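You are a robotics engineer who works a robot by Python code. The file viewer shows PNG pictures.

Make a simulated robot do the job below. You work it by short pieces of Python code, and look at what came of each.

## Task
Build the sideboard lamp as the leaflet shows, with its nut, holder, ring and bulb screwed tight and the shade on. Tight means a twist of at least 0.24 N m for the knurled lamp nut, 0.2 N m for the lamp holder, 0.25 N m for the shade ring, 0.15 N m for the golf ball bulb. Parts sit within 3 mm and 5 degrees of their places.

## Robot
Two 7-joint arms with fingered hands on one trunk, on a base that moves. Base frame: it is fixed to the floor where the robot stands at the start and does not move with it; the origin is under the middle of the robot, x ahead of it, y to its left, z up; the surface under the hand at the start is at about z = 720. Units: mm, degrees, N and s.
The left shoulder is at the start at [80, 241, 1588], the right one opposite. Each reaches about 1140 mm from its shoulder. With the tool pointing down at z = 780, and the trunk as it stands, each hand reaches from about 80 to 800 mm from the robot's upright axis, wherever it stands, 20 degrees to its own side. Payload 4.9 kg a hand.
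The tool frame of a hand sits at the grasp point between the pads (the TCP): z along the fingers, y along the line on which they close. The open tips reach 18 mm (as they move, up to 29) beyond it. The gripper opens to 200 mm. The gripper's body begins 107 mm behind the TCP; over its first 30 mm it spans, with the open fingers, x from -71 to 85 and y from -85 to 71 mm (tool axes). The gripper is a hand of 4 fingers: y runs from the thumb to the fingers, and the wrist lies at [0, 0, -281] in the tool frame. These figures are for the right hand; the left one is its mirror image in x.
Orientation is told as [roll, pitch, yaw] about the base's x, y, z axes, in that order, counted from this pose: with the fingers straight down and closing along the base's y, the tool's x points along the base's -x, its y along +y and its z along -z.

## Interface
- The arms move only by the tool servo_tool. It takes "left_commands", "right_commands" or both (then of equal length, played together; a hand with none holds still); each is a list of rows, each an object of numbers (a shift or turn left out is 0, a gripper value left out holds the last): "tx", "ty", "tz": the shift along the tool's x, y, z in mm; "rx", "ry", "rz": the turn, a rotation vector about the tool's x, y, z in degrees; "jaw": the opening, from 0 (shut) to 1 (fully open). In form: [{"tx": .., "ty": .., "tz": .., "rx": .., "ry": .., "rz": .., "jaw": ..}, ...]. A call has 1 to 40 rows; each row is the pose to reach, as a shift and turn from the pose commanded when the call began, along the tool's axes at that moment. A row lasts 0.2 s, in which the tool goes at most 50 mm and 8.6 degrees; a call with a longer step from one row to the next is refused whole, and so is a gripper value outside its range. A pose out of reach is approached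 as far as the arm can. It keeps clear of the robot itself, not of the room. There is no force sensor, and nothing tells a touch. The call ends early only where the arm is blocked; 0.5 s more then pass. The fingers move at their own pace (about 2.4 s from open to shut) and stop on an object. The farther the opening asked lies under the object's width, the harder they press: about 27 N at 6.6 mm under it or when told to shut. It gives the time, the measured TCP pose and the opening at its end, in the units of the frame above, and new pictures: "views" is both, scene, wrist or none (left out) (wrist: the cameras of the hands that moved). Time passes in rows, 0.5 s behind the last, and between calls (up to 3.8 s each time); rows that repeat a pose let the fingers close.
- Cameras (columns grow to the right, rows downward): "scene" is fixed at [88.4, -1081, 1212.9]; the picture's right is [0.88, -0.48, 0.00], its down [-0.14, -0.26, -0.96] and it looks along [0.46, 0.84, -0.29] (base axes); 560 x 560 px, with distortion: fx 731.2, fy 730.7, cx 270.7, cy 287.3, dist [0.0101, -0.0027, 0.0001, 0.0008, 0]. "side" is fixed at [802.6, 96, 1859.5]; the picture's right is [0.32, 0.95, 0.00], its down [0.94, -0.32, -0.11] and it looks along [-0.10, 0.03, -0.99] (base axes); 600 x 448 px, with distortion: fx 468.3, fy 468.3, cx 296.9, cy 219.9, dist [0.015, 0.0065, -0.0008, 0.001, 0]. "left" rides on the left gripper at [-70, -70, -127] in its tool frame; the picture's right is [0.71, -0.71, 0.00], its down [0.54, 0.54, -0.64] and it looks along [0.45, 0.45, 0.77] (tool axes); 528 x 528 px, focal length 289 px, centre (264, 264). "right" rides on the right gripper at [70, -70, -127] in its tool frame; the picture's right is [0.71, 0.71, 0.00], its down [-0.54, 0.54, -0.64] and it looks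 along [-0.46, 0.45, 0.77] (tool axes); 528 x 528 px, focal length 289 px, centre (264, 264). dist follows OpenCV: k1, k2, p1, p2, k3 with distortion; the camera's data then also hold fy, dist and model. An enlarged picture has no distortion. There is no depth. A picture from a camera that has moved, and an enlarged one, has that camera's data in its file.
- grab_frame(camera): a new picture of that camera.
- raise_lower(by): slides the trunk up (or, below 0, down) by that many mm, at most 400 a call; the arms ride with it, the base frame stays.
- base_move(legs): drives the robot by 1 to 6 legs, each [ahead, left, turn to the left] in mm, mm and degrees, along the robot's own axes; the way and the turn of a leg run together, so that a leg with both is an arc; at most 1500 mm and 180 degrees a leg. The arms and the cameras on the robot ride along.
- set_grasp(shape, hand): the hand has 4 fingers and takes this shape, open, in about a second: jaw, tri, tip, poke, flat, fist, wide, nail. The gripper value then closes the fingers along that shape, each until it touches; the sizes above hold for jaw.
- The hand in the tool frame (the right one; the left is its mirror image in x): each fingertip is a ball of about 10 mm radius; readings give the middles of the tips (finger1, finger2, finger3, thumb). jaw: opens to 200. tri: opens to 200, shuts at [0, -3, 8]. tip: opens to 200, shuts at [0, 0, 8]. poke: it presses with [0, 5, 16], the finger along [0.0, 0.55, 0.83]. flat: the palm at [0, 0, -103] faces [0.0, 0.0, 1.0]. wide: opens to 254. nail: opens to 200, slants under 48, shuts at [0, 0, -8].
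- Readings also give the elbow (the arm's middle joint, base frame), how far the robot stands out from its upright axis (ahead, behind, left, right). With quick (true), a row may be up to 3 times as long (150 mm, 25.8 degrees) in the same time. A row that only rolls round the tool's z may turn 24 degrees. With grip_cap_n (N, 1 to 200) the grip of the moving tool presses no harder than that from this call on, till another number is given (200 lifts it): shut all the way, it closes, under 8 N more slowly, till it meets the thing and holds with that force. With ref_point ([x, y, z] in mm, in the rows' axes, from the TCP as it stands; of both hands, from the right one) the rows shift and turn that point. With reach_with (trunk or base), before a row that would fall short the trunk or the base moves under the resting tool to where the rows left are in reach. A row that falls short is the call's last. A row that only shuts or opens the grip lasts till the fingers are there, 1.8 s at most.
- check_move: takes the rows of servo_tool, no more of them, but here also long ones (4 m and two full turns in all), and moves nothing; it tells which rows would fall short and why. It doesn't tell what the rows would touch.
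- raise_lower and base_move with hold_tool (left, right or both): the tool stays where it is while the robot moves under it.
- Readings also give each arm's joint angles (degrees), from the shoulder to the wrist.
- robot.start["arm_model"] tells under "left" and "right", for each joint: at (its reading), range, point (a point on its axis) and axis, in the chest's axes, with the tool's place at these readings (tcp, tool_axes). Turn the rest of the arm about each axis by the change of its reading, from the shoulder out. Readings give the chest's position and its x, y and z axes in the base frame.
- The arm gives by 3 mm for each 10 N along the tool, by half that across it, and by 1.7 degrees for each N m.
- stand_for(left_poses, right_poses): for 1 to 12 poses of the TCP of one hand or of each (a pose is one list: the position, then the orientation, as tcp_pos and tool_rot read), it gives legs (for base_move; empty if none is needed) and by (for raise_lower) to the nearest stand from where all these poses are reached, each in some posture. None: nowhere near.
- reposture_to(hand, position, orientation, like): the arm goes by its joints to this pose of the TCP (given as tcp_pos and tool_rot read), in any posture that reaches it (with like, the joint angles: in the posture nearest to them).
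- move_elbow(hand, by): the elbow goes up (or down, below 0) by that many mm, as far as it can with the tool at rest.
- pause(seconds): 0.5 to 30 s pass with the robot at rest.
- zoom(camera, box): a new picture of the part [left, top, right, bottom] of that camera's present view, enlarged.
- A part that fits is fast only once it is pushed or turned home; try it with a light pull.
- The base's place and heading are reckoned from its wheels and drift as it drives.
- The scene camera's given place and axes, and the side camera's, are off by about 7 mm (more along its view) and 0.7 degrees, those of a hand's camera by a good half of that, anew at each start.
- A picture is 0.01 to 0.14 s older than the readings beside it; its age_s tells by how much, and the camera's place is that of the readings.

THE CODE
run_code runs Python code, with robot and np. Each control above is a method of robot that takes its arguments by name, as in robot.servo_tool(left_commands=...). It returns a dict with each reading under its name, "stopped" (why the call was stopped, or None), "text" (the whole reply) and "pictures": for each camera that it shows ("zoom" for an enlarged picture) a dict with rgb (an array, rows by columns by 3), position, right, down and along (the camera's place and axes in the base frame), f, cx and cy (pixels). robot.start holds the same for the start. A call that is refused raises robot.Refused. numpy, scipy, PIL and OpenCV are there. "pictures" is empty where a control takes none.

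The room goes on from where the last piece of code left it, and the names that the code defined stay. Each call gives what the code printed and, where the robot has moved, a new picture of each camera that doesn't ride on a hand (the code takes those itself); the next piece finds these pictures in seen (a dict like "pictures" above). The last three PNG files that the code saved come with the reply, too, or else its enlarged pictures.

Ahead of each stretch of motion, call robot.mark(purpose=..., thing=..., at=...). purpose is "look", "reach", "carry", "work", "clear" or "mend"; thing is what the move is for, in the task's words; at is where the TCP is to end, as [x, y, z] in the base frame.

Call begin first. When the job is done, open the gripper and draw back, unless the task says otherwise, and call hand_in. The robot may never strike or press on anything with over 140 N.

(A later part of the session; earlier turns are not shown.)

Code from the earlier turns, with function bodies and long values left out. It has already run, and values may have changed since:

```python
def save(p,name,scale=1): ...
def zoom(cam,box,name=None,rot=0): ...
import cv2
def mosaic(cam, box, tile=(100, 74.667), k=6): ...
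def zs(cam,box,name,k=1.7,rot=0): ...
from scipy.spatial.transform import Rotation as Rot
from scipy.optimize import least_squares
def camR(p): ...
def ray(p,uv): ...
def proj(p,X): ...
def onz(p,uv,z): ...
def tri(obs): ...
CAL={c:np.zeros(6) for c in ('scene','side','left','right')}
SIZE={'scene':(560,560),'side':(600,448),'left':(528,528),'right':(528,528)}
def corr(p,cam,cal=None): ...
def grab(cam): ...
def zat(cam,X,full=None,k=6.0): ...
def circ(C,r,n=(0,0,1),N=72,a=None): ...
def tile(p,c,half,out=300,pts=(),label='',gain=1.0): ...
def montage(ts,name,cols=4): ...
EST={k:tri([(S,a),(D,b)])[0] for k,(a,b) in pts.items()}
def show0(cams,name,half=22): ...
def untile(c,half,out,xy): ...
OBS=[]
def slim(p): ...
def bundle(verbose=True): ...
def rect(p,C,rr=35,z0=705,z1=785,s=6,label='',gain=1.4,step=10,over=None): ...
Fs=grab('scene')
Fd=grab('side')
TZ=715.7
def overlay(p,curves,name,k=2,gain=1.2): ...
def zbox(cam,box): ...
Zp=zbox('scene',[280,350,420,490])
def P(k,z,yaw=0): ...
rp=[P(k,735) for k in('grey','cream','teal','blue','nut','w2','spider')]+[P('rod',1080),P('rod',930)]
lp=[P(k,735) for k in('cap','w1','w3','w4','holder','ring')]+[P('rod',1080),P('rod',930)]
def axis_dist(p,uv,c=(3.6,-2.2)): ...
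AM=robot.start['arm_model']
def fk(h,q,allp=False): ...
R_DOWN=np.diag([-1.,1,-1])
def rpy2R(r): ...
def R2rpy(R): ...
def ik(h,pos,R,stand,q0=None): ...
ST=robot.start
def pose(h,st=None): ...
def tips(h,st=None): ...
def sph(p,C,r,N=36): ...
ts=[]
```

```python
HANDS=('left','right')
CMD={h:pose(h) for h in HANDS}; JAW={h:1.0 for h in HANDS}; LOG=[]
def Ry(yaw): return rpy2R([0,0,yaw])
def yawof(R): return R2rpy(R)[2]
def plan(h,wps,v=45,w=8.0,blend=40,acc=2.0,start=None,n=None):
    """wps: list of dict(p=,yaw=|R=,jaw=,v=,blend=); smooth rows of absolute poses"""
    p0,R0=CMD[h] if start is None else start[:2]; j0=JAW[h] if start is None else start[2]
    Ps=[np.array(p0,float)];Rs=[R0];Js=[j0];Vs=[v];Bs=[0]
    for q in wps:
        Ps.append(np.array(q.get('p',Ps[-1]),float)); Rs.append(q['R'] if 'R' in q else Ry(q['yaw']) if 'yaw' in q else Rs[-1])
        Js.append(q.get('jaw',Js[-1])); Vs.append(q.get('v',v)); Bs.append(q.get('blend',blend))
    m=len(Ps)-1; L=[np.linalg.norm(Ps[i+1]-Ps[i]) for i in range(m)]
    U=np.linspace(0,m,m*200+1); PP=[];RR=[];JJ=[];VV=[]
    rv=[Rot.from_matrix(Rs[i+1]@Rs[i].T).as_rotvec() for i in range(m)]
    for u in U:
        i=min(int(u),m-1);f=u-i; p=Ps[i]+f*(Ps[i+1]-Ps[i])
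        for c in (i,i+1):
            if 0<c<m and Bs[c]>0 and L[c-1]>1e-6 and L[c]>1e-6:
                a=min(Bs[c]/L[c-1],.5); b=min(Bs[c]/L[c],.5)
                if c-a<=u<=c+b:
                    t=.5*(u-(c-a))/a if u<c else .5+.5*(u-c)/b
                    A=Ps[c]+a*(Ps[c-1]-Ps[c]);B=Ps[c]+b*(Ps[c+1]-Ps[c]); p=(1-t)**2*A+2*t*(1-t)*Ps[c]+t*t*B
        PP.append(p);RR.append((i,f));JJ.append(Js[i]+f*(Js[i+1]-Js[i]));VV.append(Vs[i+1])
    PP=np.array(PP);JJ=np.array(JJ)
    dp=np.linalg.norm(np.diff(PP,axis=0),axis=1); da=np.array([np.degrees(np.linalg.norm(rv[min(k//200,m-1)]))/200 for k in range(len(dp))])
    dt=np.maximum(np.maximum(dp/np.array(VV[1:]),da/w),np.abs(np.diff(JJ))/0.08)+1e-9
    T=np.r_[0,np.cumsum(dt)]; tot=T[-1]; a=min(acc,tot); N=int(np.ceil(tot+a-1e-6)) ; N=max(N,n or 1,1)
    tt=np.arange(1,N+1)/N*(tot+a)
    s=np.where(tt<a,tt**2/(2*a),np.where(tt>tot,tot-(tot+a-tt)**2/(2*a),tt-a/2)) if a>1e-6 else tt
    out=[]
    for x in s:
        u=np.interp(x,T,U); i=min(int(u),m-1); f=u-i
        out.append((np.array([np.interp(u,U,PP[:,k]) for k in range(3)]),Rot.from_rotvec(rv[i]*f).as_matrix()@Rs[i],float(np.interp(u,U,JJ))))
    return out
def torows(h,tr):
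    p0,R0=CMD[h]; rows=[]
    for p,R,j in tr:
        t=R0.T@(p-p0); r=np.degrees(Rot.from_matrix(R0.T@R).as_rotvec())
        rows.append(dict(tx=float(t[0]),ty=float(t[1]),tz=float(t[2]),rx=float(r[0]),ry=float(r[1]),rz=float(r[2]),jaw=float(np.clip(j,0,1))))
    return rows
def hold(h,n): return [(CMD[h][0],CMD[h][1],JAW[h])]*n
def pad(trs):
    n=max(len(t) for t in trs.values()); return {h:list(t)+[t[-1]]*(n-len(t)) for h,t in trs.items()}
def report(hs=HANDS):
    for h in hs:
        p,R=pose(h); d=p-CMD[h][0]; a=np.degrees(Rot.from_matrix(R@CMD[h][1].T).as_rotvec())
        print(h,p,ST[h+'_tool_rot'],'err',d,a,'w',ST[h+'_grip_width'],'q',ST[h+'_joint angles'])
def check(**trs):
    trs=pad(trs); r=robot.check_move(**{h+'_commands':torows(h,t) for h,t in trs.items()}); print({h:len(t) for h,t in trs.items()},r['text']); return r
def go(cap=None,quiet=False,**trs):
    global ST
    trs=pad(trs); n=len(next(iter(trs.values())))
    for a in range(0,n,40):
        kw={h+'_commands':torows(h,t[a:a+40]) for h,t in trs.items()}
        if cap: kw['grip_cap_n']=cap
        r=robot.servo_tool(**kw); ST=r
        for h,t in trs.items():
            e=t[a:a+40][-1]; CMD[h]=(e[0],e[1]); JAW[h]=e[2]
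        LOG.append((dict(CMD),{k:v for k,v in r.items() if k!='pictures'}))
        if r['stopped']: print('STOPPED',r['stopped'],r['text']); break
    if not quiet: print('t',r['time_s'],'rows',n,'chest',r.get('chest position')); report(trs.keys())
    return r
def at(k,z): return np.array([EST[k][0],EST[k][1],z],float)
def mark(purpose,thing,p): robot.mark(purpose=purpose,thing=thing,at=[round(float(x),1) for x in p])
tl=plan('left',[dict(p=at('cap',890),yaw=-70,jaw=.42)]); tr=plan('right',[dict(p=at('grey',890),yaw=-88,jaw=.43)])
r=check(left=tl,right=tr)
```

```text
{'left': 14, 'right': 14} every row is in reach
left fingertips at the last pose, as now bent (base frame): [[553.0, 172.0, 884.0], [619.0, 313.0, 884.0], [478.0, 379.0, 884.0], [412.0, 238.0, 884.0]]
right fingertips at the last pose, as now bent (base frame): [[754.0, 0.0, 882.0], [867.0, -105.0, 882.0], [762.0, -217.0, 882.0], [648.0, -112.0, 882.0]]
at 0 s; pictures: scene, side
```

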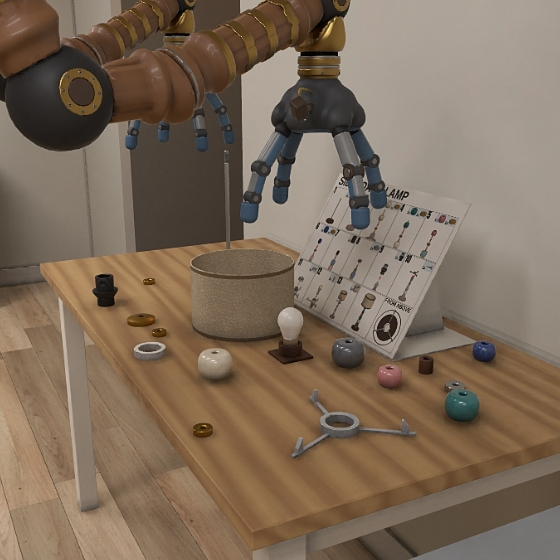

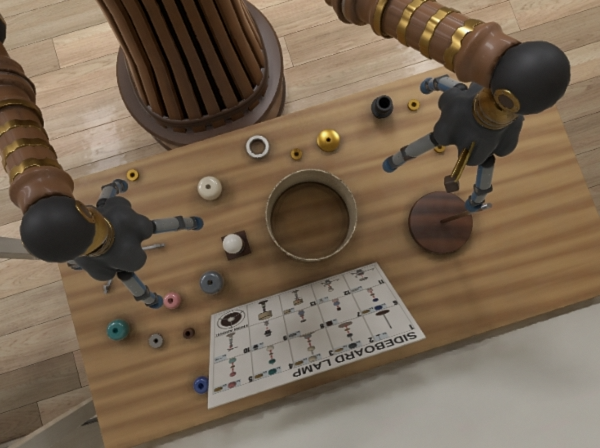

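```python
mark('reach','brass cap (left hand) and grey bead (right hand)',at('cap',890))
r=go(left=tl,right=tr)
for h in HANDS: print(ST[h+'_fingertips'],ST[h+'_elbow'])
def camtcp(h,p=None):
    p=(p or grab(h))['nom']; R=camR(p); s=1 if h=='right' else -1
    return p['position'],R
FL=grab('left');FR=grab('right')
for h,F in(('left',FL),('right',FR)):
    p,R=pose(h); print(h,R.T@(F['nom']['position']-p),(R.T@camR(F['nom'])).T.round(4).tolist())
def feat(p,keys=None): return [(EST[k][None],'red') for k in (keys or EST)]
overlay(FL,feat(FL),'a.png',1.6);overlay(FR,feat(FR),'b.png',1.6)
```

```text
t 4.0 rows 14 chest [7.0, -0.9, 1587.0]
left [516.4 275.1 894. ] [-0.2, 0.1, -70.0] err [ 0.92 -0.76  4.  ] [0.03 0.22 0.  ] w 83.9 q [-5.9, -2.8, 10.0, 103.6, 0.4, -100.9, 16.1]
right [ 758.  -110.7  890.1] [-0.1, -0.1, -88.1] err [ 0.43 -3.37  0.1 ] [-0.1  0.1 -0.1] w 84.0 q [-5.5, 33.0, -10.9, 54.7, 5.8, -87.2, 12.3]
[[-51.5, 0.0, 8.6], [0.1, 51.4, 8.4], [51.2, -0.6, 7.8], [-0.3, -51.6, 9.0]] [96.9, 245.5, 1138.0]
[[52.9, -0.1, 8.2], [-0.7, 52.4, 8.3], [-53.0, 0.0, 7.4], [-0.4, -52.3, 8.2]] [359.8, -209.8, 1235.2]
left [ -69.2   -69.34 -126.88] [[0.706, -0.7082, 0.0003], [0.5419, 0.5399, -0.6441], [0.456, 0.4549, 0.765]]
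right [  71.47  -68.18 -127.91] [[0.7078, 0.7064, -0.0036], [-0.5432, 0.541, -0.6421], [-0.4516, 0.4564, 0.7666]]
at 4 s; pictures: scene, side, a.png, b.png
```

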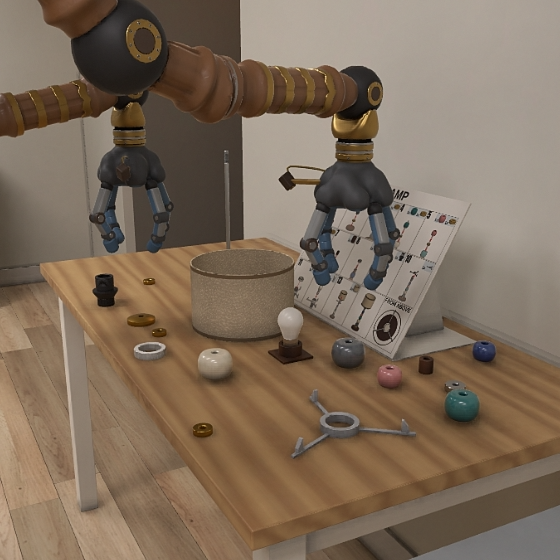

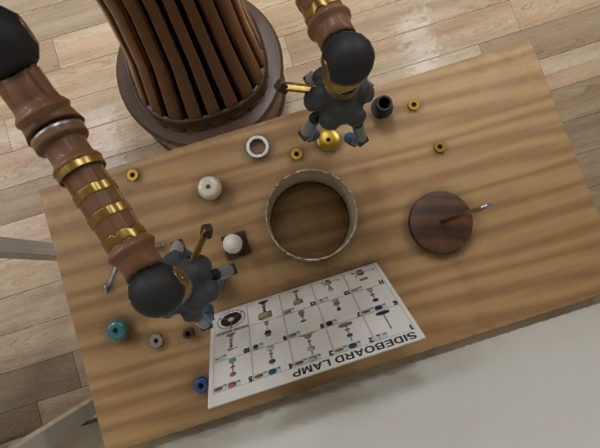

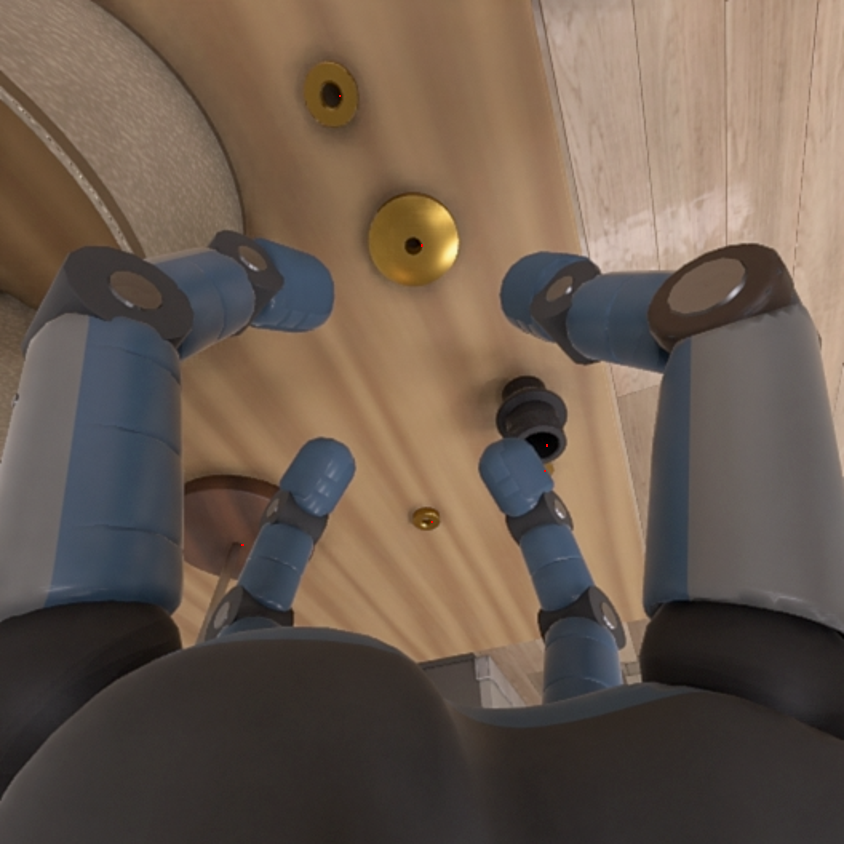

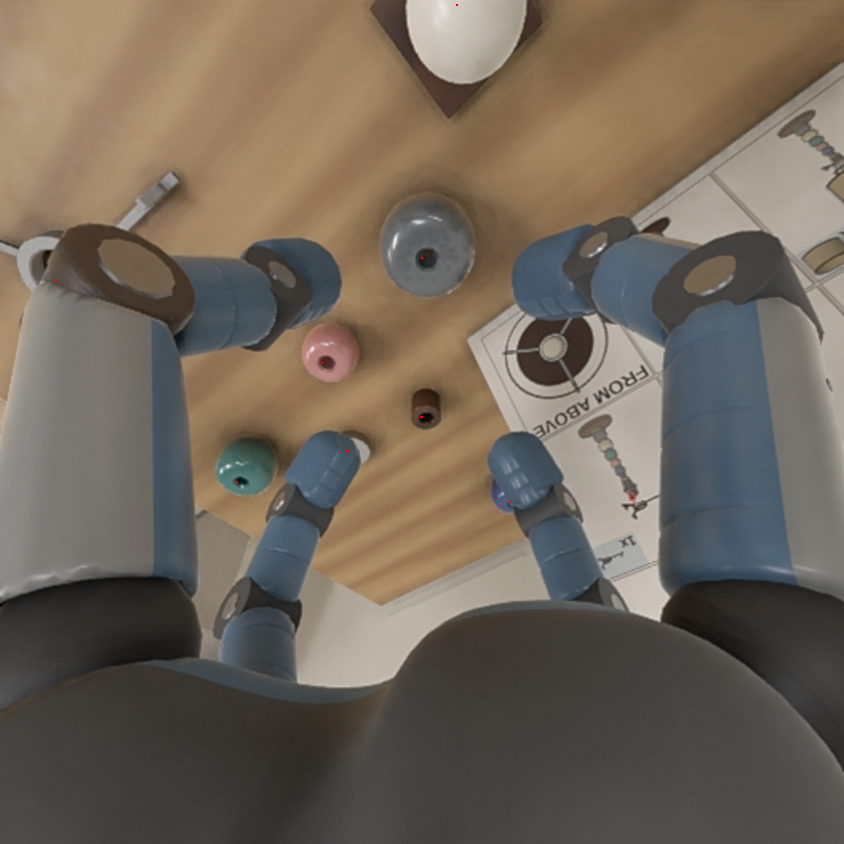

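```python
from scipy.spatial import ConvexHull
def beadprof(a,H,n=3.0):
    t=np.linspace(-1.35,1.35,25); b=H/2/(1-(7/a)**n)**(1/n)
    return [(a*abs(np.cos(x))**(2/n),np.clip(b*np.sign(x)*abs(np.sin(x))**(2/n),-H/2,H/2)-H/2) for x in t]
# profiles: (r,z) with z measured from the top; circles: visible inner edges
def beadm(a,H,n=3.0): return dict(prof=beadprof(a,H,n),circ=[(7,0),(5.6,-1.4)],H=H,R=a)
WM=dict(prof=[(13.5,0),(14,-.5),(14,-8.5),(13.5,-9)],circ=[(6.8,0)],H=9,R=14)
MOD=dict(grey=beadm(29,42),cream=beadm(29,42),teal=beadm(25,36.5),pink=beadm(20,29.7),blue=beadm(20,29.7),w1=WM,w2=WM,w3=WM,w4=WM,
 cap=dict(prof=[(5.6,0),(14,-1),(21,-2.7),(28,-5),(28,-13)],circ=[(5.6,0)],H=13,R=28),
 sleeve=dict(prof=[(7,0),(12,-.8),(12,-23.2),(7,-24)],circ=[(5.6,-1.1)],H=24,R=12),
 nut=dict(prof=[(15.5,0),(16,-.5),(16,-10),(15.5,-10.5)],circ=[(6.4,0)],H=10.5,R=16),
 ring=dict(prof=[(27.5,0),(28,-.5),(28,-12),(27.5,-12.5)],circ=[(21.3,0)],H=12.5,R=28),
 holder=dict(prof=None,circ=[(19,0),(13.6,-1.5)],H=64,R=27),
 rod=dict(prof=[(3.9,0),(4.9,-1.1),(4.9,-25)],circ=[],H=25,R=5,open=True))
def medges(p,m,C,n=(0,0,1),N=90):
    n=np.array(n,float);n/=np.linalg.norm(n); U=[];NN=[]
    if m.get('prof'):
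        X=np.vstack([circ(C+n*z,r,n,72) for r,z in m['prof']]); uv=proj(p,X); hv=ConvexHull(uv).vertices; q=uv[np.r_[hv,hv[0]]]
        zz=np.repeat([z for r,z in m['prof']],72)[np.r_[hv,hv[0]]]
        s=np.r_[0,np.cumsum(np.linalg.norm(np.diff(q,axis=0),axis=1))]; t=(np.arange(N)+.5)/N*s[-1]
        f=lambda t:np.c_[np.interp(t%s[-1],s,q[:,0]),np.interp(t%s[-1],s,q[:,1])]
        u=f(t); d=f(t+1.5)-f(t-1.5); d/=np.linalg.norm(d,axis=1)[:,None]; k=np.ones(N,bool)
        if m.get('open'): k=np.interp(t,s,zz)>m['prof'][-1][1]+.5
        U.append(u[k]);NN.append(np.c_[d[:,1],-d[:,0]][k])
    for r,z in m['circ']:
        a=np.linspace(0,2*np.pi,36 if r<10 else 72,endpoint=False); u=proj(p,circ(C+n*z,r,n,a=a)); d=proj(p,circ(C+n*z,r,n,a=a+.01))-u; d/=np.linalg.norm(d,axis=1)[:,None]
        U.append(u);NN.append(np.c_[d[:,1],-d[:,0]])
    return np.vstack(U),np.vstack(NN)
def grads(p):
    if '_g' not in p:
        a=np.sqrt(p['rgb'].astype(np.float32)/255+.01); a=cv2.GaussianBlur(a,(0,0),1.1)
        p['_g']=(cv2.Sobel(a,cv2.CV_32F,1,0,ksize=3)/8,cv2.Sobel(a,cv2.CV_32F,0,1,ksize=3)/8)
    return p['_g']
def gn(p,uv,nn):
    gx,gy=grads(p); x=uv[...,0].astype(np.float32);y=uv[...,1].astype(np.float32)
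    a=cv2.remap(gx,x,y,cv2.INTER_LINEAR)*nn[...,0:1]+cv2.remap(gy,x,y,cv2.INTER_LINEAR)*nn[...,1:2]
    return np.linalg.norm(a,axis=-1)
def snap(p,u,nn,w):
    o=np.arange(-w,w+.01,.25); g=gn(p,u[:,None,:]+o[None,:,None]*nn[:,None,:],nn[:,None,:]); k=(g*np.exp(-.5*(o/w)**2)).argmax(1)
    gm=g[np.arange(len(u)),k]; ok=(k>0)&(k<len(o)-1)&(gm>.004); return o[k],np.clip(gm/.015,0,1)*ok
def fit2(p,m,C,n=(0,0,1),rng=30,mask=None):
    u,nn=medges(p,m,np.array(C,float),n)
    if mask is not None: k=mask(u);u,nn=u[k],nn[k]
    g=np.arange(-rng,rng+.1,1.); sh=np.array(np.meshgrid(g,g)).reshape(2,-1).T
    sc=np.minimum(gn(p,u[None]+sh[:,None],nn[None]),.02).mean(1); d=sh[sc.argmax()]
    for w in (4,3,2.5):
        o,wt=snap(p,u+d,nn,w); d=d+least_squares(lambda x:wt*(nn@x-o),[0,0],loss='soft_l1',f_scale=.5).x
    o,wt=snap(p,u+d,nn,2.5)
    return proj(p,C)[0]+d,u+d,float((wt*(np.abs(o)<1.3)).mean()),d
def meas(cam,keys,F=None,k=6,rng=30,pos=None):
    F=F or grab(cam); out={};ts=[]
    for key in keys:
        m=MOD[key];C=np.array((pos or EST)[key]); s0=F['f']/np.dot(C-F['position'],F['along']); kk=min(k,SIZE[cam][1]/(s0*(2.9*m['R']+m['H']*.6)+12))
        p=zat(cam,C-[0,0,m['H']/3],F,kk); uv,u,q,d=fit2(p,m,C,rng=rng); out[key]=(p,uv,q)
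        c=(u.max(0)+u.min(0))/2; ts.append(tile(p,c,int((u.max(0)-u.min(0)).max()*.62+4),200,[(u,'red')],f'{cam} {key} {q:.2f}',1.4))
    return out,ts
mL,t1=meas('left',['cap','w1','w3'],FL,rng=45); mR,t2=meas('right',['grey','pink','sleeve','teal'],FR)
allk=['grey','cream','teal','pink','blue','sleeve','nut','ring','cap','w1','w2','w3','holder','rod']
mS,t3=meas('scene',allk,rng=8); mD,t4=meas('side',[k for k in allk if k not in('grey','pink','sleeve')]+['w4'],rng=8)
montage(t1+t2+t3,'a.png',7);montage(t4,'b.png',6)
for M in (mL,mR,mS,mD): print({k:(uv-proj(p,EST[k])[0]).round(1).tolist() for k,(p,uv,q) in M.items()})
```

```text
{'cap': [-26.3, 4.5], 'w1': [-33.8, 0.5], 'w3': [-18.9, 5.5]}
{'grey': [15.3, 5.7], 'pink': [20.3, 6.4], 'sleeve': [18.7, 5.9], 'teal': [17.3, 3.6]}
{'grey': [-0.4, -0.1], 'cream': [0.6, -0.5], 'teal': [0.1, -0.5], 'pink': [-0.3, -0.9], 'blue': [0.6, -1.9], 'sleeve': [-0.2, -1.5], 'nut': [-0.4, -0.6], 'ring': [1.0, -1.2], 'cap': [0.5, -0.2], 'w1': [-0.8, 0.2], 'w2': [-0.5, -0.1], 'w3': [-0.3, 0.9], 'holder': [-0.2, -1.8], 'rod': [-0.1, 1.3]}
{'cream': [0.0, 0.6], 'teal': [0.3, -0.5], 'blue': [-0.0, 0.7], 'nut': [-0.7, -0.7], 'ring': [-1.4, 0.1], 'cap': [-0.2, -0.1], 'w1': [-0.5, 0.3], 'w2': [0.5, 0.6], 'w3': [0.0, -1.0], 'holder': [0.1, -1.2], 'rod': [-1.9, 0.6], 'w4': [-0.9, -0.4]}
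at 4 s; pictures: a.png, b.png
```

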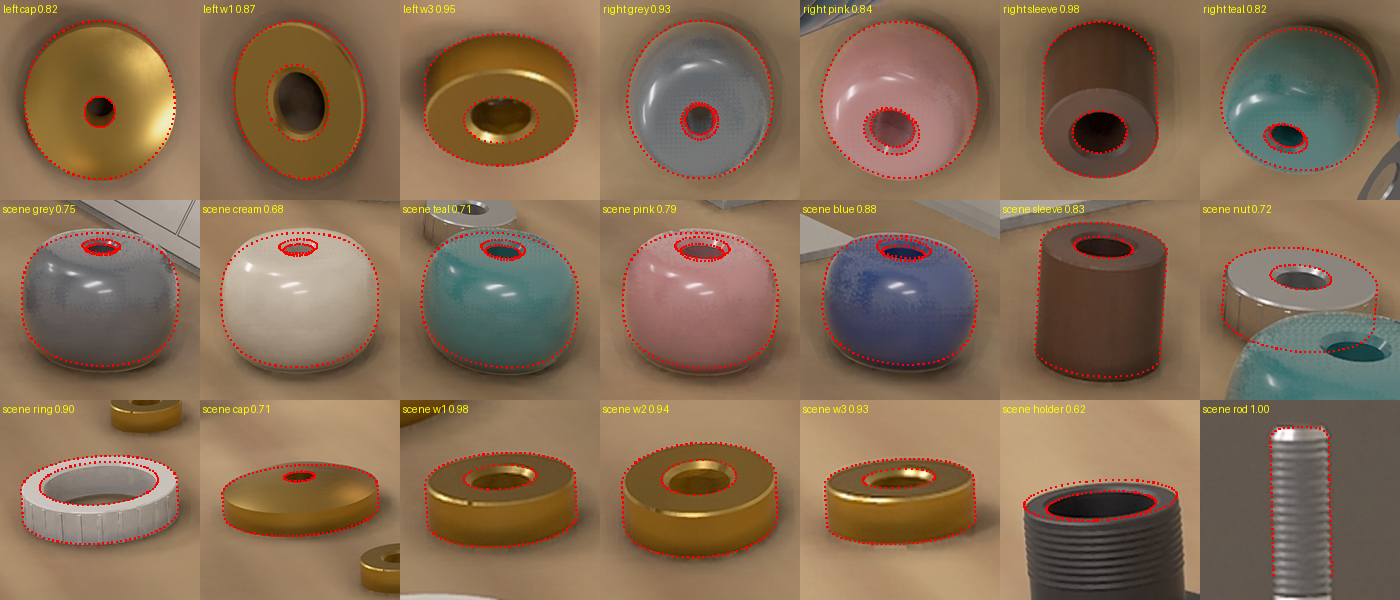

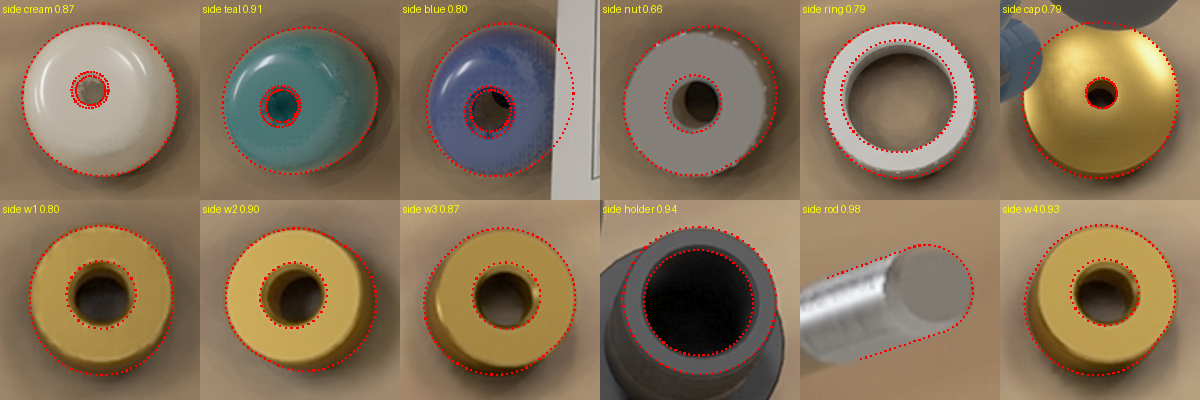

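```python
for M,c,st in ((mL,'left',0),(mR,'right',0)):
    for k,(p,uv,q) in M.items(): OBS.append((c,slim(p['nom']),k,uv,0.6,st))
mark('reach','stand from which both hands reach the parts and the lamp',CMD['left'][0])
r=robot.base_move(legs=[[172,120,15]],hold_tool='both'); ST=r
print(r['text']); report()
```

```text
time_s: 8.9
left_tcp_pos: [517.8, 276.6, 893.7]
left_tool_rot: [-0.1, -0.4, -69.3]
left_grip_width: 84.0
left_shape: jaw
left_fingertips: [[-51.5, 0.0, 8.6], [0.1, 51.4, 8.4], [51.2, -0.6, 7.8], [-0.3, -51.6, 9.0]]
left_joint angles: [-20.4, -12.1, -11.1, 112.3, -2.0, -100.1, 36.0]
left_elbow: [119.2, 390.0, 1140.1]
right_tcp_pos: [764.2, -105.9, 890.4]
right_tool_rot: [0.0, 0.0, -87.4]
right_grip_width: 84.0
right_shape: jaw
right_fingertips: [[52.9, -0.1, 8.2], [-0.7, 52.4, 8.3], [-53.0, 0.0, 7.4], [-0.4, -52.3, 8.2]]
right_joint angles: [18.2, 1.0, 1.5, 99.1, -0.1, -100.0, -7.1]
right_elbow: [350.8, -74.5, 1141.7]
trunk travel left (down, up): [-606.0, 234.0]
robot x, y, heading: [161.1, 142.0, 15.5]
stands out: [616.0, 300.0, 340.0, 496.0]
chest position: [163.4, 140.6, 1588.4]
chest axes: [[0.9639, 0.2662, -0.002], [-0.2662, 0.9639, 0.0009], [0.0022, -0.0003, 1.0]]
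left [517.8 276.6 893.7] [-0.1, -0.4, -69.3] err [2.32 0.74 3.7 ] [-0.41 -0.05  0.7 ] w 84.0 q [-20.4, -12.1, -11.1, 112.3, -2.0, -100.1, 36.0]
right [ 764.2 -105.9  890.4] [0.0, 0.0, -87.4] err [6.63 1.43 0.4 ] [0.  0.  0.6] w 84.0 q [18.2, 1.0, 1.5, 99.1, -0.1, -100.0, -7.1]
at 9 s; pictures: scene, side
```

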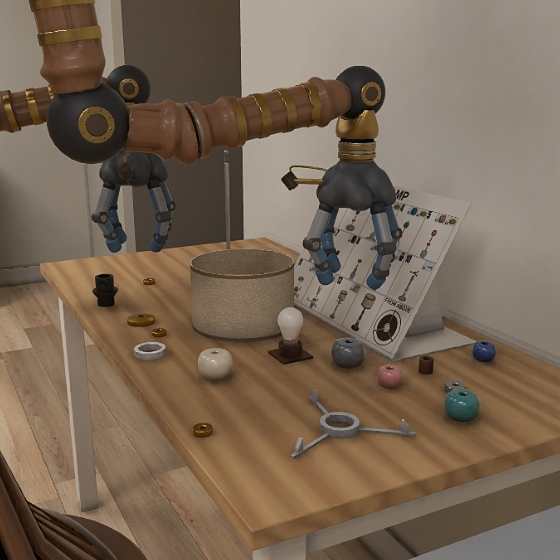

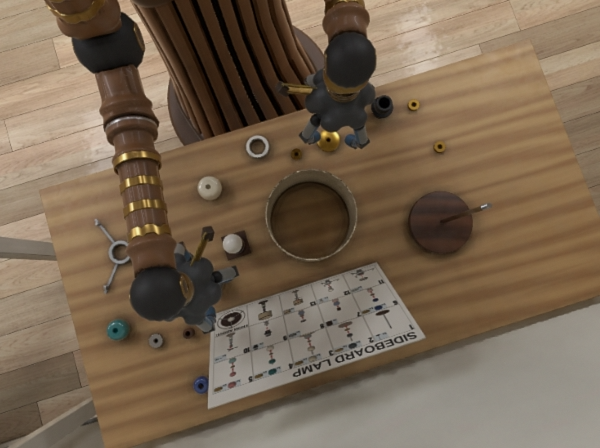

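```python
CMD={h:pose(h) for h in HANDS}; STAND=(161.1,142,15.5,0)
# refine the bead shape
for n in (3.0,3.3,3.6,4.0):
    print(n,[round(fit2(mS[k][0],beadm(MOD[k]['R'],MOD[k]['H'],n),EST[k],rng=5)[2],2) for k in('grey','cream','teal','pink','blue')],[round(fit2(mR[k][0],beadm(MOD[k]['R'],MOD[k]['H'],n),EST[k],rng=30)[2],2) for k in('grey','teal','pink')])
FL=grab('left');FR=grab('right')
for h,F in(('left',FL),('right',FR)):
    p,R=pose(h); print(h,R.T@(F['nom']['position']-p))
mL,t1=meas('left',['cap','w1','w3'],FL,rng=55); mR,t2=meas('right',['grey','pink','sleeve','teal'],FR,rng=55)
montage(t1+t2,'a.png',7)
for M in (mL,mR): print({k:(uv-proj(p,EST[k])[0]).round(1).tolist() for k,(p,uv,q) in M.items()})
```

```text
3.0 [0.75, 0.68, 0.71, 0.79, 0.88] [0.93, 0.82, 0.84]
3.3 [0.7, 0.69, 0.65, 0.83, 0.72] [0.82, 0.74, 0.92]
3.6 [0.61, 0.69, 0.69, 0.77, 0.74] [0.65, 0.73, 0.77]
4.0 [0.65, 0.79, 0.68, 0.7, 0.75] [0.6, 0.73, 0.52]
left [ -69.2   -67.83 -126.6 ]
right [  70.41  -69.08 -128.1 ]
{'cap': [-13.2, 8.1], 'w1': [-16.0, 10.1], 'w3': [-5.9, 4.6]}
{'grey': [17.6, -3.1], 'pink': [22.9, -0.4], 'sleeve': [23.6, -0.9], 'teal': [20.4, 1.1]}
at 9 s; pictures: a.png
```

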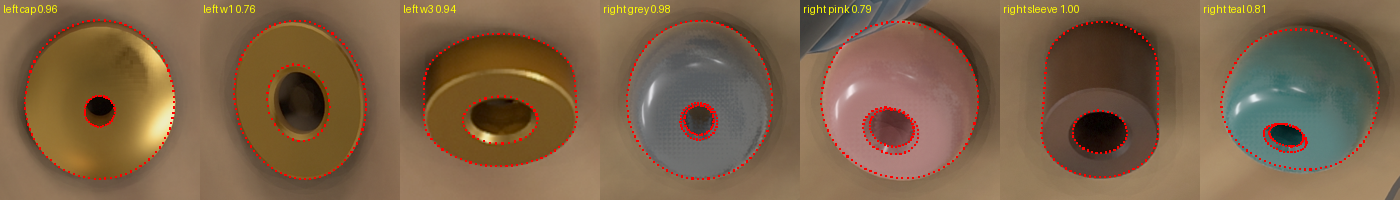

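```python
def addobs(M,c,st=1,s=0.6,minq=.55):
    for k,(p,uv,q) in M.items():
        if q>=minq: OBS.append((c,slim(p['nom']),KEY.get(k,k),uv,s,st))
KEY={}
addobs(mL,'left');addobs(mR,'right')
VIEW={}; T0=np.zeros(3)
def bundle(verbose=True,show=None):
    global T0
    names=sorted({o[2] for o in OBS}); cams=list(CAL)
    vk=[(o[0],o[5],tuple(np.round(o[1]['position'],1))) for o in OBS]; views=sorted({v for v in vk if v[0] in HANDS})
    ni=np.array([names.index(o[2]) for o in OBS]); ci=np.array([cams.index(o[0]) for o in OBS]); vi=np.array([views.index(v) if v in views else len(views) for v in vk])
    R0=np.array([camR(o[1]) for o in OBS]); p0=np.array([o[1]['position'] for o in OBS],float); st0=np.array([o[5]==0 for o in OBS])
    xy=np.array([[(o[3][0]-o[1]['cx'])/o[1]['f'],(o[3][1]-o[1]['cy'])/o[1]['f']] for o in OBS]); sg=np.array([o[4]/o[1]['f'] for o in OBS])
    st0=np.array([(o[5]==0) or (o[0] not in HANDS and False) for o in OBS])&np.isin(ci,[2,3])
    nv=len(views); nn=len(names)
    def un(x): return x[:24].reshape(4,6),x[24:27],x[27:27+6*nv].reshape(nv,6),x[27+6*nv:].reshape(nn,3)
    def res(x):
        cal,t0,V,X=un(x); Vv=np.vstack([V,np.zeros(6)])[vi]
        R=R0@Rot.from_rotvec(np.radians(cal[ci,:3])).as_matrix(); p=p0+np.einsum('nij,nj->ni',R0,cal[ci,3:])
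        R=Rot.from_rotvec(np.radians(Vv[:,:3])).as_matrix()@R; p=p+Vv[:,3:]
        Z=Rot.from_euler('z',t0[2],degrees=True).as_matrix(); c0=np.array([160,140,0.])
        R[st0]=Z@R[st0]; p[st0]=(p[st0]-c0)@Z.T+c0+np.r_[t0[:2],0]
        c=np.einsum('nji,nj->ni',R,X[ni]-p); r=[((c[:,:2]/c[:,2:]-xy)/sg[:,None]).ravel()]
        f=np.array([1,1,.55,.55])[:,None]; r+=[(cal[:,:3]/(.5*f)).ravel(),(cal[:,3:]/(np.array([4,4,7])*f)).ravel(),t0/[3,3,.3],(V/[.1,.1,.1,.7,.7,.7]).ravel()]
        g=lambda k:X[names.index(k)]
        r+=[np.array([(g('w1')[2]-g(w)[2])/.1 for w in('w2','w3','w4')]),(g('rod')[:2]-g('foot')[:2])/.3]
        if 'EXTRA' in globals(): r.append(EXTRA(cal,g))
        return np.concatenate(r)
    x0=np.r_[np.concatenate([CAL[c] for c in cams]),T0,np.concatenate([VIEW.get(v,np.zeros(6)) for v in views]),np.concatenate([EST[n] for n in names])]
    s=least_squares(res,x0,loss='soft_l1',f_scale=2.5,x_scale='jac'); cal,T0,V,X=un(s.x)
    sc,sT,sV,sX=un(np.sqrt(np.diag(np.linalg.inv(s.jac.T@s.jac))))
    CAL.update(zip(cams,cal)); EST.update(zip(names,X)); VIEW.update(zip(views,V))
    if verbose:
        for i,c in enumerate(cams): print(c,cal[i],sc[i])
        print('T0',T0,'view rms',np.sqrt((V**2).mean(0)))
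        for i,n in enumerate(names):
            if show is None or n in show: print(n,X[i],sX[i])
        r=res(s.x)[:2*len(OBS)].reshape(-1,2); print('rms',r.std().round(2),[(o[0],o[2],q.round(1)) for o,q in zip(OBS,r) if np.abs(q).max()>2.5])
bundle()
for v in VIEW: print(v[:2],VIEW[v])
```

```text
scene [ 0.08 -0.49  0.11  1.82  1.62 10.91] [0.04 0.1  0.08 2.3  2.02 2.46]
side [ 0.23 -0.17  0.13  2.22 -3.25 -7.7 ] [0.07 0.11 0.1  2.27 1.64 2.3 ]
left [ 0.33  0.27 -0.21  1.15 -2.13 -2.11] [0.12 0.17 0.13 1.27 1.49 1.63]
right [ 0.02 -0.11 -0.18 -1.95  0.95 -0.38] [0.14 0.12 0.11 0.85 1.4  1.62]
T0 [-1.26  0.64  0.15] view rms [0.03 0.03 0.04 0.21 0.23 0.24]
blue [ 977.72 -200.2   747.05] [1.18 1.19 2.21]
cap [516.41 274.89 730.05] [1.01 1.02 2.14]
cream [538.89 -41.13 758.82] [0.9  0.89 2.1 ]
foot [799.19 464.69 743.49] [1.28 1.25 2.84]
grey [ 758.72 -106.09  759.13] [0.93 0.93 2.13]
holder [486.83 422.8  780.6 ] [1.17 1.14 2.11]
nut [ 846.91 -275.64  727.92] [1.1  1.16 2.17]
pink [ 768.77 -209.33  747.02] [0.98 1.02 2.12]
ring [474.96 102.41 729.37] [0.95 0.94 2.13]
rod [ 799.17  464.71 1025.2 ] [1.29 1.23 2.01]
sleeve [ 854.79 -195.22  741.09] [1.05 1.06 2.17]
teal [ 793.02 -349.33  753.99] [1.11 1.22 2.14]
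w1 [523.46 187.99 726.01] [0.95 0.92 2.12]
w2 [ 442.81 -214.34  725.99] [1.02 1.05 2.12]
w3 [621.59 531.3  726.01] [1.29 1.3  2.12]
w4 [499.21 507.71 726.  ] [1.33 1.28 2.12]
rms 0.4 []
('left', 0) [-0.01  0.02  0.05 -0.04  0.41 -0.4 ]
('left', 0) [-0.03 -0.04  0.01  0.4  -0.26 -0.  ]
('left', 1) [ 0.02 -0.01 -0.01 -0.05 -0.07  0.32]
('right', 0) [ 0.01  0.03  0.05 -0.14  0.12  0.18]
('right', 0) [-0.06  0.04  0.01 -0.29 -0.23  0.09]
('right', 1) [ 0.01 -0.01 -0.05  0.09 -0.09 -0.2 ]
at 9 s; pictures: none, as the robot has not moved
```

```python
TZ=717.0
tl=plan('left',[dict(p=at('cap',800),yaw=-70,jaw=.38),dict(p=at('cap',742),v=25)]); tr=plan('right',[dict(p=at('grey',810),yaw=-88,jaw=.39),dict(p=at('grey',746),v=25)])
mark('reach','brass cap (left hand) and grey bead (right hand)',at('cap',742))
r=go(left=tl,right=tr)
FL=grab('left');FR=grab('right');Fs=grab('scene')
mL,t1=meas('left',['cap'],FL,rng=40); mR,t2=meas('right',['grey'],FR,rng=40)
for M in (mL,mR): print({k:((uv-proj(p,EST[k])[0]).round(1).tolist(),q) for k,(p,uv,q) in M.items()})
def tipview(h,name,k=4.5,extra=()):
    p=zat('scene',pose(h)[0],None,k); cur=list(extra)
    for T in tips(h): cur+=[(sph(p,T,10),'red'),(circ([T[0],T[1],TZ],3,N=12),'cyan')]
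    overlay(p,cur,name,1.7,1.4); return p
tipview('left','a.png',6)
montage([overlay(FL,[],None,1.2),overlay(FR,[],None,1.2)],'b.png');montage(t1+t2,'c.png')
```

```text
t 11.5 rows 7 chest [163.6, 140.8, 1588.4]
left [518.9 278.3 742.4] [0.1, 0.2, -69.9] err [2.49 3.41 0.4 ] [ 0.22 -0.03  0.1 ] w 75.4 q [-19.9, -10.0, -11.5, 89.3, -2.2, -79.3, 36.2]
right [ 760.  -103.6  743.9] [-0.3, 0.0, -87.6] err [ 1.28  2.49 -2.1 ] [-0.01  0.3   0.4 ] w 77.4 q [17.8, 2.4, 1.9, 77.0, -0.1, -79.6, -6.6]
{'cap': ([-1.5, -3.0], 0.6881275554694873)}
{'grey': ([-1.9, -0.5], 0.8784613189595265)}
at 12 s; pictures: scene, side, a.png, b.png, c.png
```

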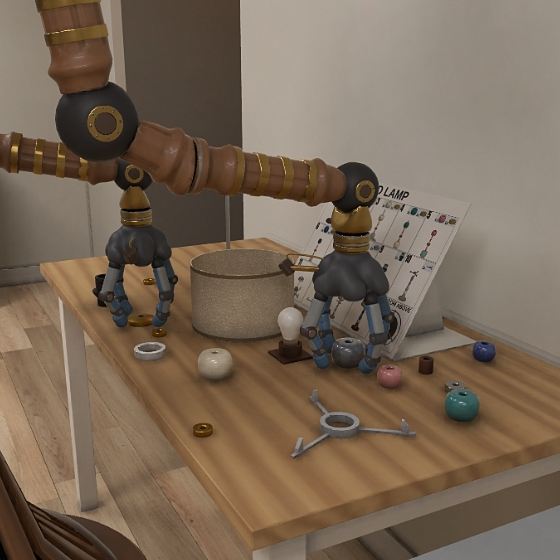

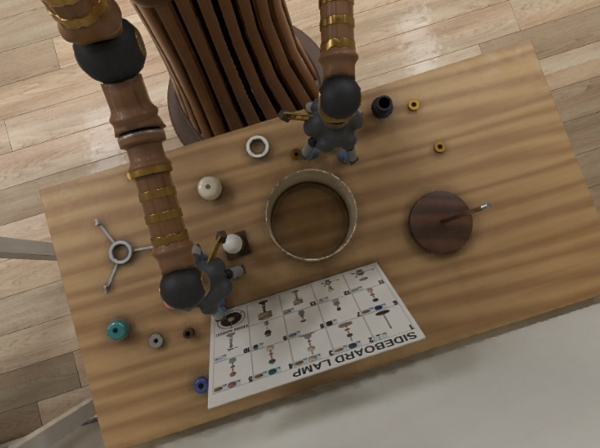

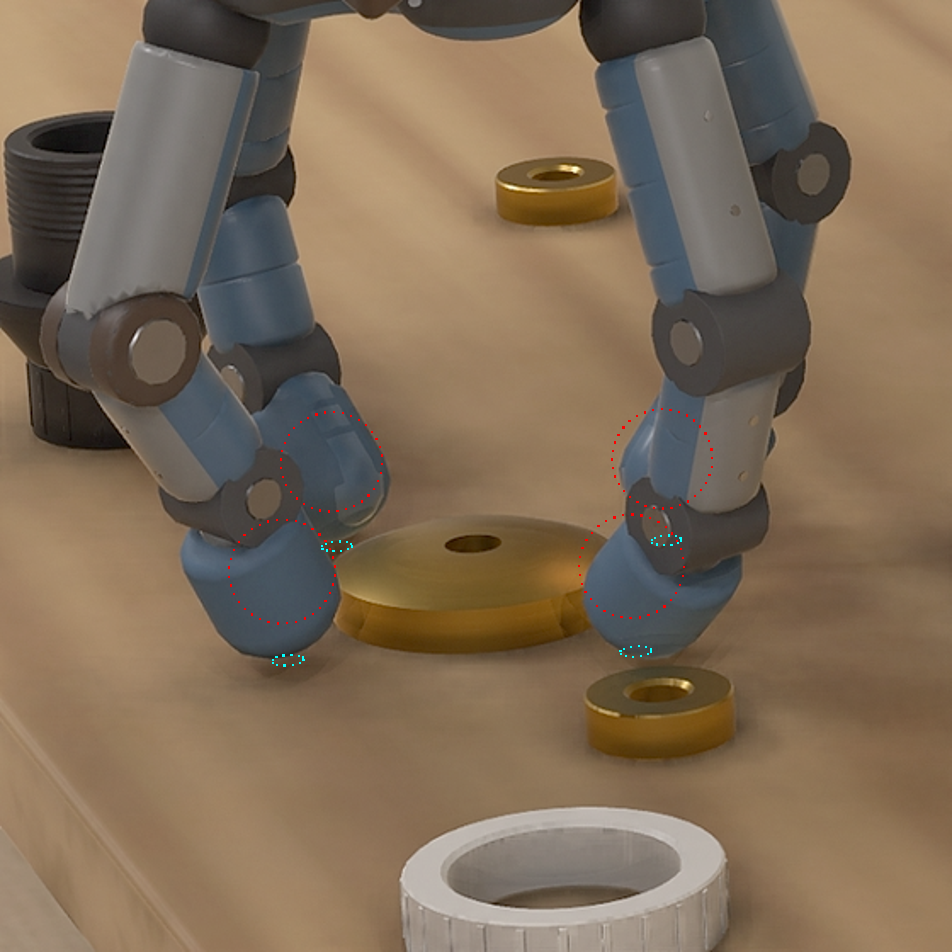

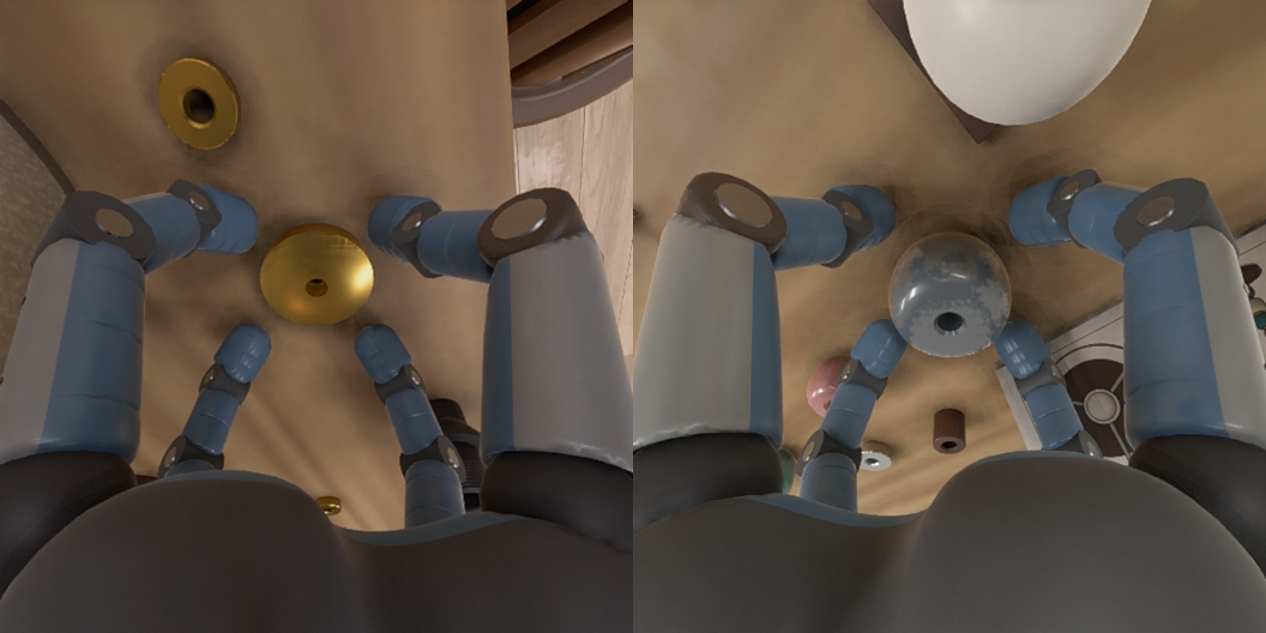

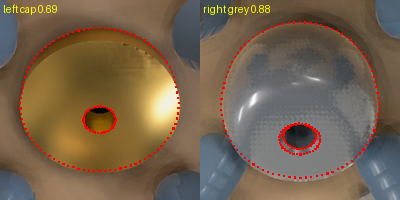

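```python
addobs(mL,'left',s=1.0);addobs(mR,'right',s=1.0)
m,t=meas('left',['w1'],FL,rng=25);addobs(m,'left',s=1); m,t2=meas('right',['sleeve'],FR,rng=25);addobs(m,'right',s=1)
bundle(show=['cap','grey','rod','w1'])
MOUNT={'left':np.array([-69.5,-69.5,-127.3]),'right':np.array([69.5,-69.5,-127.3])}
def camrot(h):
    s=1 if h=='right' else -1; al=np.array([-s*.4545,.4545,.766]); al/=np.linalg.norm(al); ri=np.array([1,s,0])/2**.5
    return np.c_[ri,np.cross(al,ri),al]
def ctcp(h,F=None):
    n=(F or grab(h))['nom']; R=camR(n)@camrot(h).T; return np.array(n['position'])-R@MOUNT[h],R
for h in HANDS:
    p,R=ctcp(h); print(h,p,R2rpy(R),pose(h)[0],CMD[h][0])
ts=[]
for h in HANDS:
    F=grab(h)
    for T in tips(h)[1:3]:
        p=zat(h,T,F,6); ts.append(tile(p,proj(p,T)[0],200,400,[],h,1.6))
for T in tips('left')[[1,2]]:
    p=zat('scene',T); ts.append(tile(p,proj(p,T)[0],60,400,[],'',1.6))
montage(ts,'a.png',3)
```

```text
scene [ 0.08 -0.49  0.11  1.87  1.81 10.8 ] [0.04 0.1  0.08 2.21 1.96 2.23]
side [ 0.23 -0.17  0.12  2.07 -3.3  -7.49] [0.07 0.1  0.09 2.24 1.6  2.24]
left [ 0.35  0.26 -0.23  1.35 -2.02 -2.03] [0.12 0.16 0.12 1.12 1.44 1.61]
right [ 0.06 -0.13 -0.18 -1.86  1.07 -0.15] [0.13 0.11 0.1  0.82 1.37 1.59]
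T0 [-1.42  0.45  0.15] view rms [0.03 0.02 0.03 0.21 0.23 0.22]
cap [516.29 274.71 729.92] [0.91 0.94 2.05]
grey [ 758.61 -106.27  758.97] [0.84 0.86 2.02]
rod [ 799.04  464.53 1025.03] [1.19 1.11 1.96]
w1 [523.34 187.77 725.86] [0.86 0.85 2.02]
rms 0.39 []
left [519.62 276.45 742.12] [  0.07   0.19 -69.99] [518.9 278.3 742.4] [516.41 274.89 742.  ]
right [ 758.77 -103.82  743.92] [ -0.28  -0.13 -87.66] [ 760.  -103.6  743.9] [ 758.72 -106.09  746.  ]
at 12 s; pictures: a.png
```

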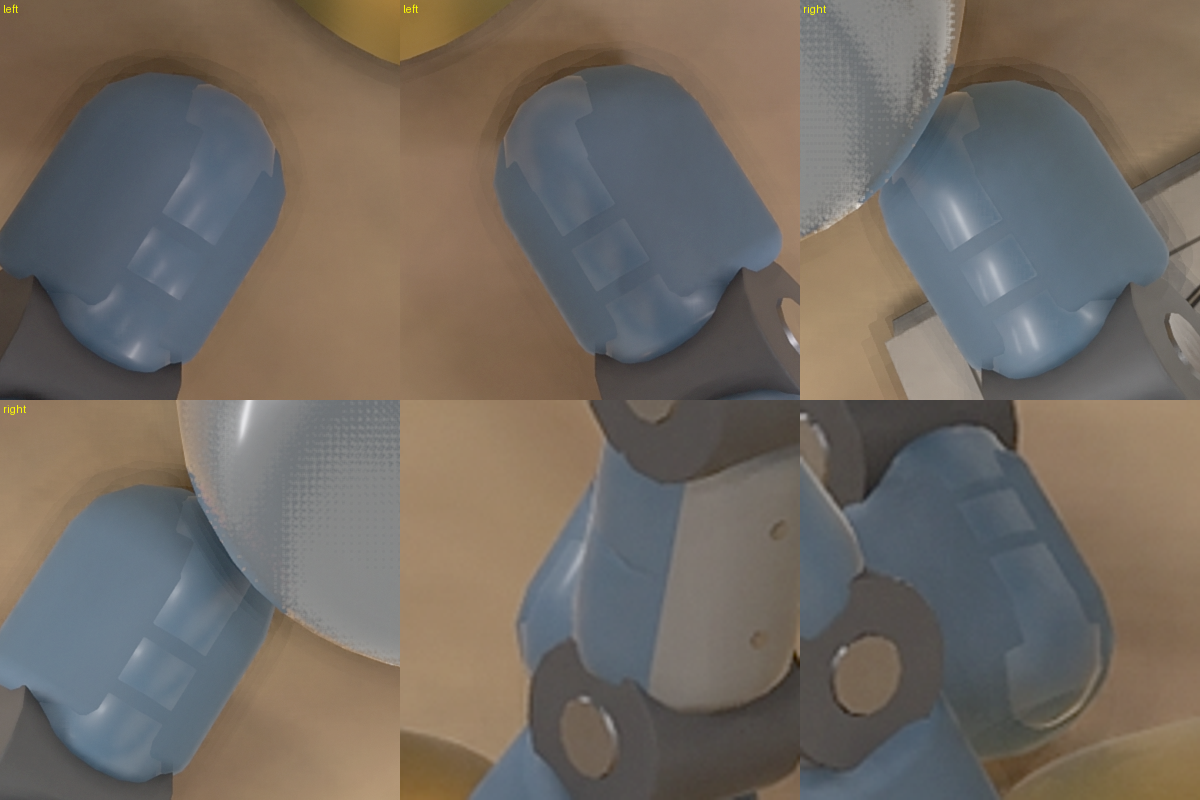

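```python
def best(h,F=None):
    p,R=ctcp(h,F); p2,R2=pose(h); return .6*p+.4*p2, Rot.from_matrix([R,R2]).mean().as_matrix()
def sync(h): CMD[h]=best(h)
for h in HANDS: sync(h)
Zb=zat('scene',at('cap',780),None,6)
tl=plan('left',[dict(p=at('cap',736.5),yaw=-70,jaw=.35)],v=8); tr=plan('right',[dict(p=at('grey',746),yaw=-88,jaw=.35)],v=8)
tr+=[(tr[-1][0],tr[-1][1],j) for j in (.29,.22,.22)]
mark('reach','brass cap (left hand) and grey bead (right hand)',at('cap',736.5))
r=go(left=tl,right=tr,cap=14)
for h in HANDS: print(ST[h+'_fingertips'],ctcp(h)[0])
FL=grab('left');FR=grab('right')
def fit3(p,m,C,n=(0,0,1),free=(0,1,2),tilt=False,mask=None,rng=30,prior=None):
    C=np.array(C,float);n=np.array(n,float)
    uv,u,q,d=fit2(p,m,C,n,rng,mask); o,dd=ray(p,uv); C=o+dd*np.dot(C-o,n)/np.dot(dd,n)
    for w in (6,4,3,2.5):
        u,nn=medges(p,m,C,n); k=mask(u) if mask else np.ones(len(u),bool); o,wt=snap(p,u,nn,w); tg=u+nn*o[:,None]; wt=wt*k
        def f(x):
            c=C.copy(); c[list(free)]+=x[:len(free)]; a=n+(np.r_[x[-2:],0]*.0175 if tilt else 0)
            uu,n2=medges(p,m,c,a); j=np.arange(len(tg)) if len(uu)==len(tg) else None
            j=np.linalg.norm(tg[:,None]-uu[None],axis=2).argmin(1)
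            return wt*np.einsum('ij,ij->i',uu[j]-tg,n2[j])
        x=least_squares(f,np.zeros(len(free)+2*tilt),loss='soft_l1',f_scale=.5,diff_step=None,x_scale=1,jac=lambda x:np.array([(f(x+e*.05)-f(x-e*.05))/.1 for e in np.eye(len(x))]).T,max_nfev=8).x
        C[list(free)]+=x[:len(free)]
        if tilt: n=n+np.r_[x[-2:],0]*.0175; n/=np.linalg.norm(n)
    u,nn=medges(p,m,C,n); o,wt=snap(p,u,nn,2.5)
    return C,n,u,float((wt*(np.abs(o)<1.3)).mean())
Za=zat('scene',at('cap',780),None,6)
def shift(a,b,box):
    l,t,r_,bt=box; A=cv2.cvtColor(a['rgb'],cv2.COLOR_RGB2GRAY).astype(np.float32);B=cv2.cvtColor(b['rgb'],cv2.COLOR_RGB2GRAY).astype(np.float32)
    m=cv2.matchTemplate(B,A[t:bt,l:r_],cv2.TM_CCOEFF_NORMED); y,x=np.unravel_index(m.argmax(),m.shape)
    f=lambda a,b,c:(a-c)/(2*(a-2*b+c))
    try: return np.array([x+f(*m[y,x-1:x+2])-l,y+f(*m[y-1:y+2,x])-t]),m.max()
    except Exception: return np.array([x-l,y-t]),m.max()
tipview('left','a.png',6)
montage([overlay(FL,[],None,1.2),overlay(FR,[],None,1.2)],'b.png')
```

```text
t 13.4 rows 4 chest [163.3, 140.6, 1588.4]
left [517.7 275.  739.2] [0.1, 0.1, -69.9] err [1.41 0.29 2.7 ] [ 0.13 -0.06  0.1 ] w 70.1 q [-20.0, -10.3, -11.7, 89.0, -2.2, -78.8, 36.6]
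right [ 759.  -106.2  746.3] [0.1, -0.2, -88.1] err [0.39 0.07 0.3 ] [-0.2  -0.11 -0.1 ] w 57.0 q [17.9, 2.0, 2.0, 77.7, -0.3, -79.5, -6.2]
[[-45.5, 0.0, 8.0], [-0.7, 45.4, 8.1], [44.8, 0.3, 8.3], [0.8, -44.5, 7.5]] [514.84 273.68 739.58]
[[35.3, 0.2, 6.7], [-0.6, 35.0, 6.9], [-35.4, -1.4, 7.9], [-0.1, -34.6, 6.9]] [ 759.14 -106.24  745.85]
at 13 s; pictures: scene, side, a.png, b.png
```

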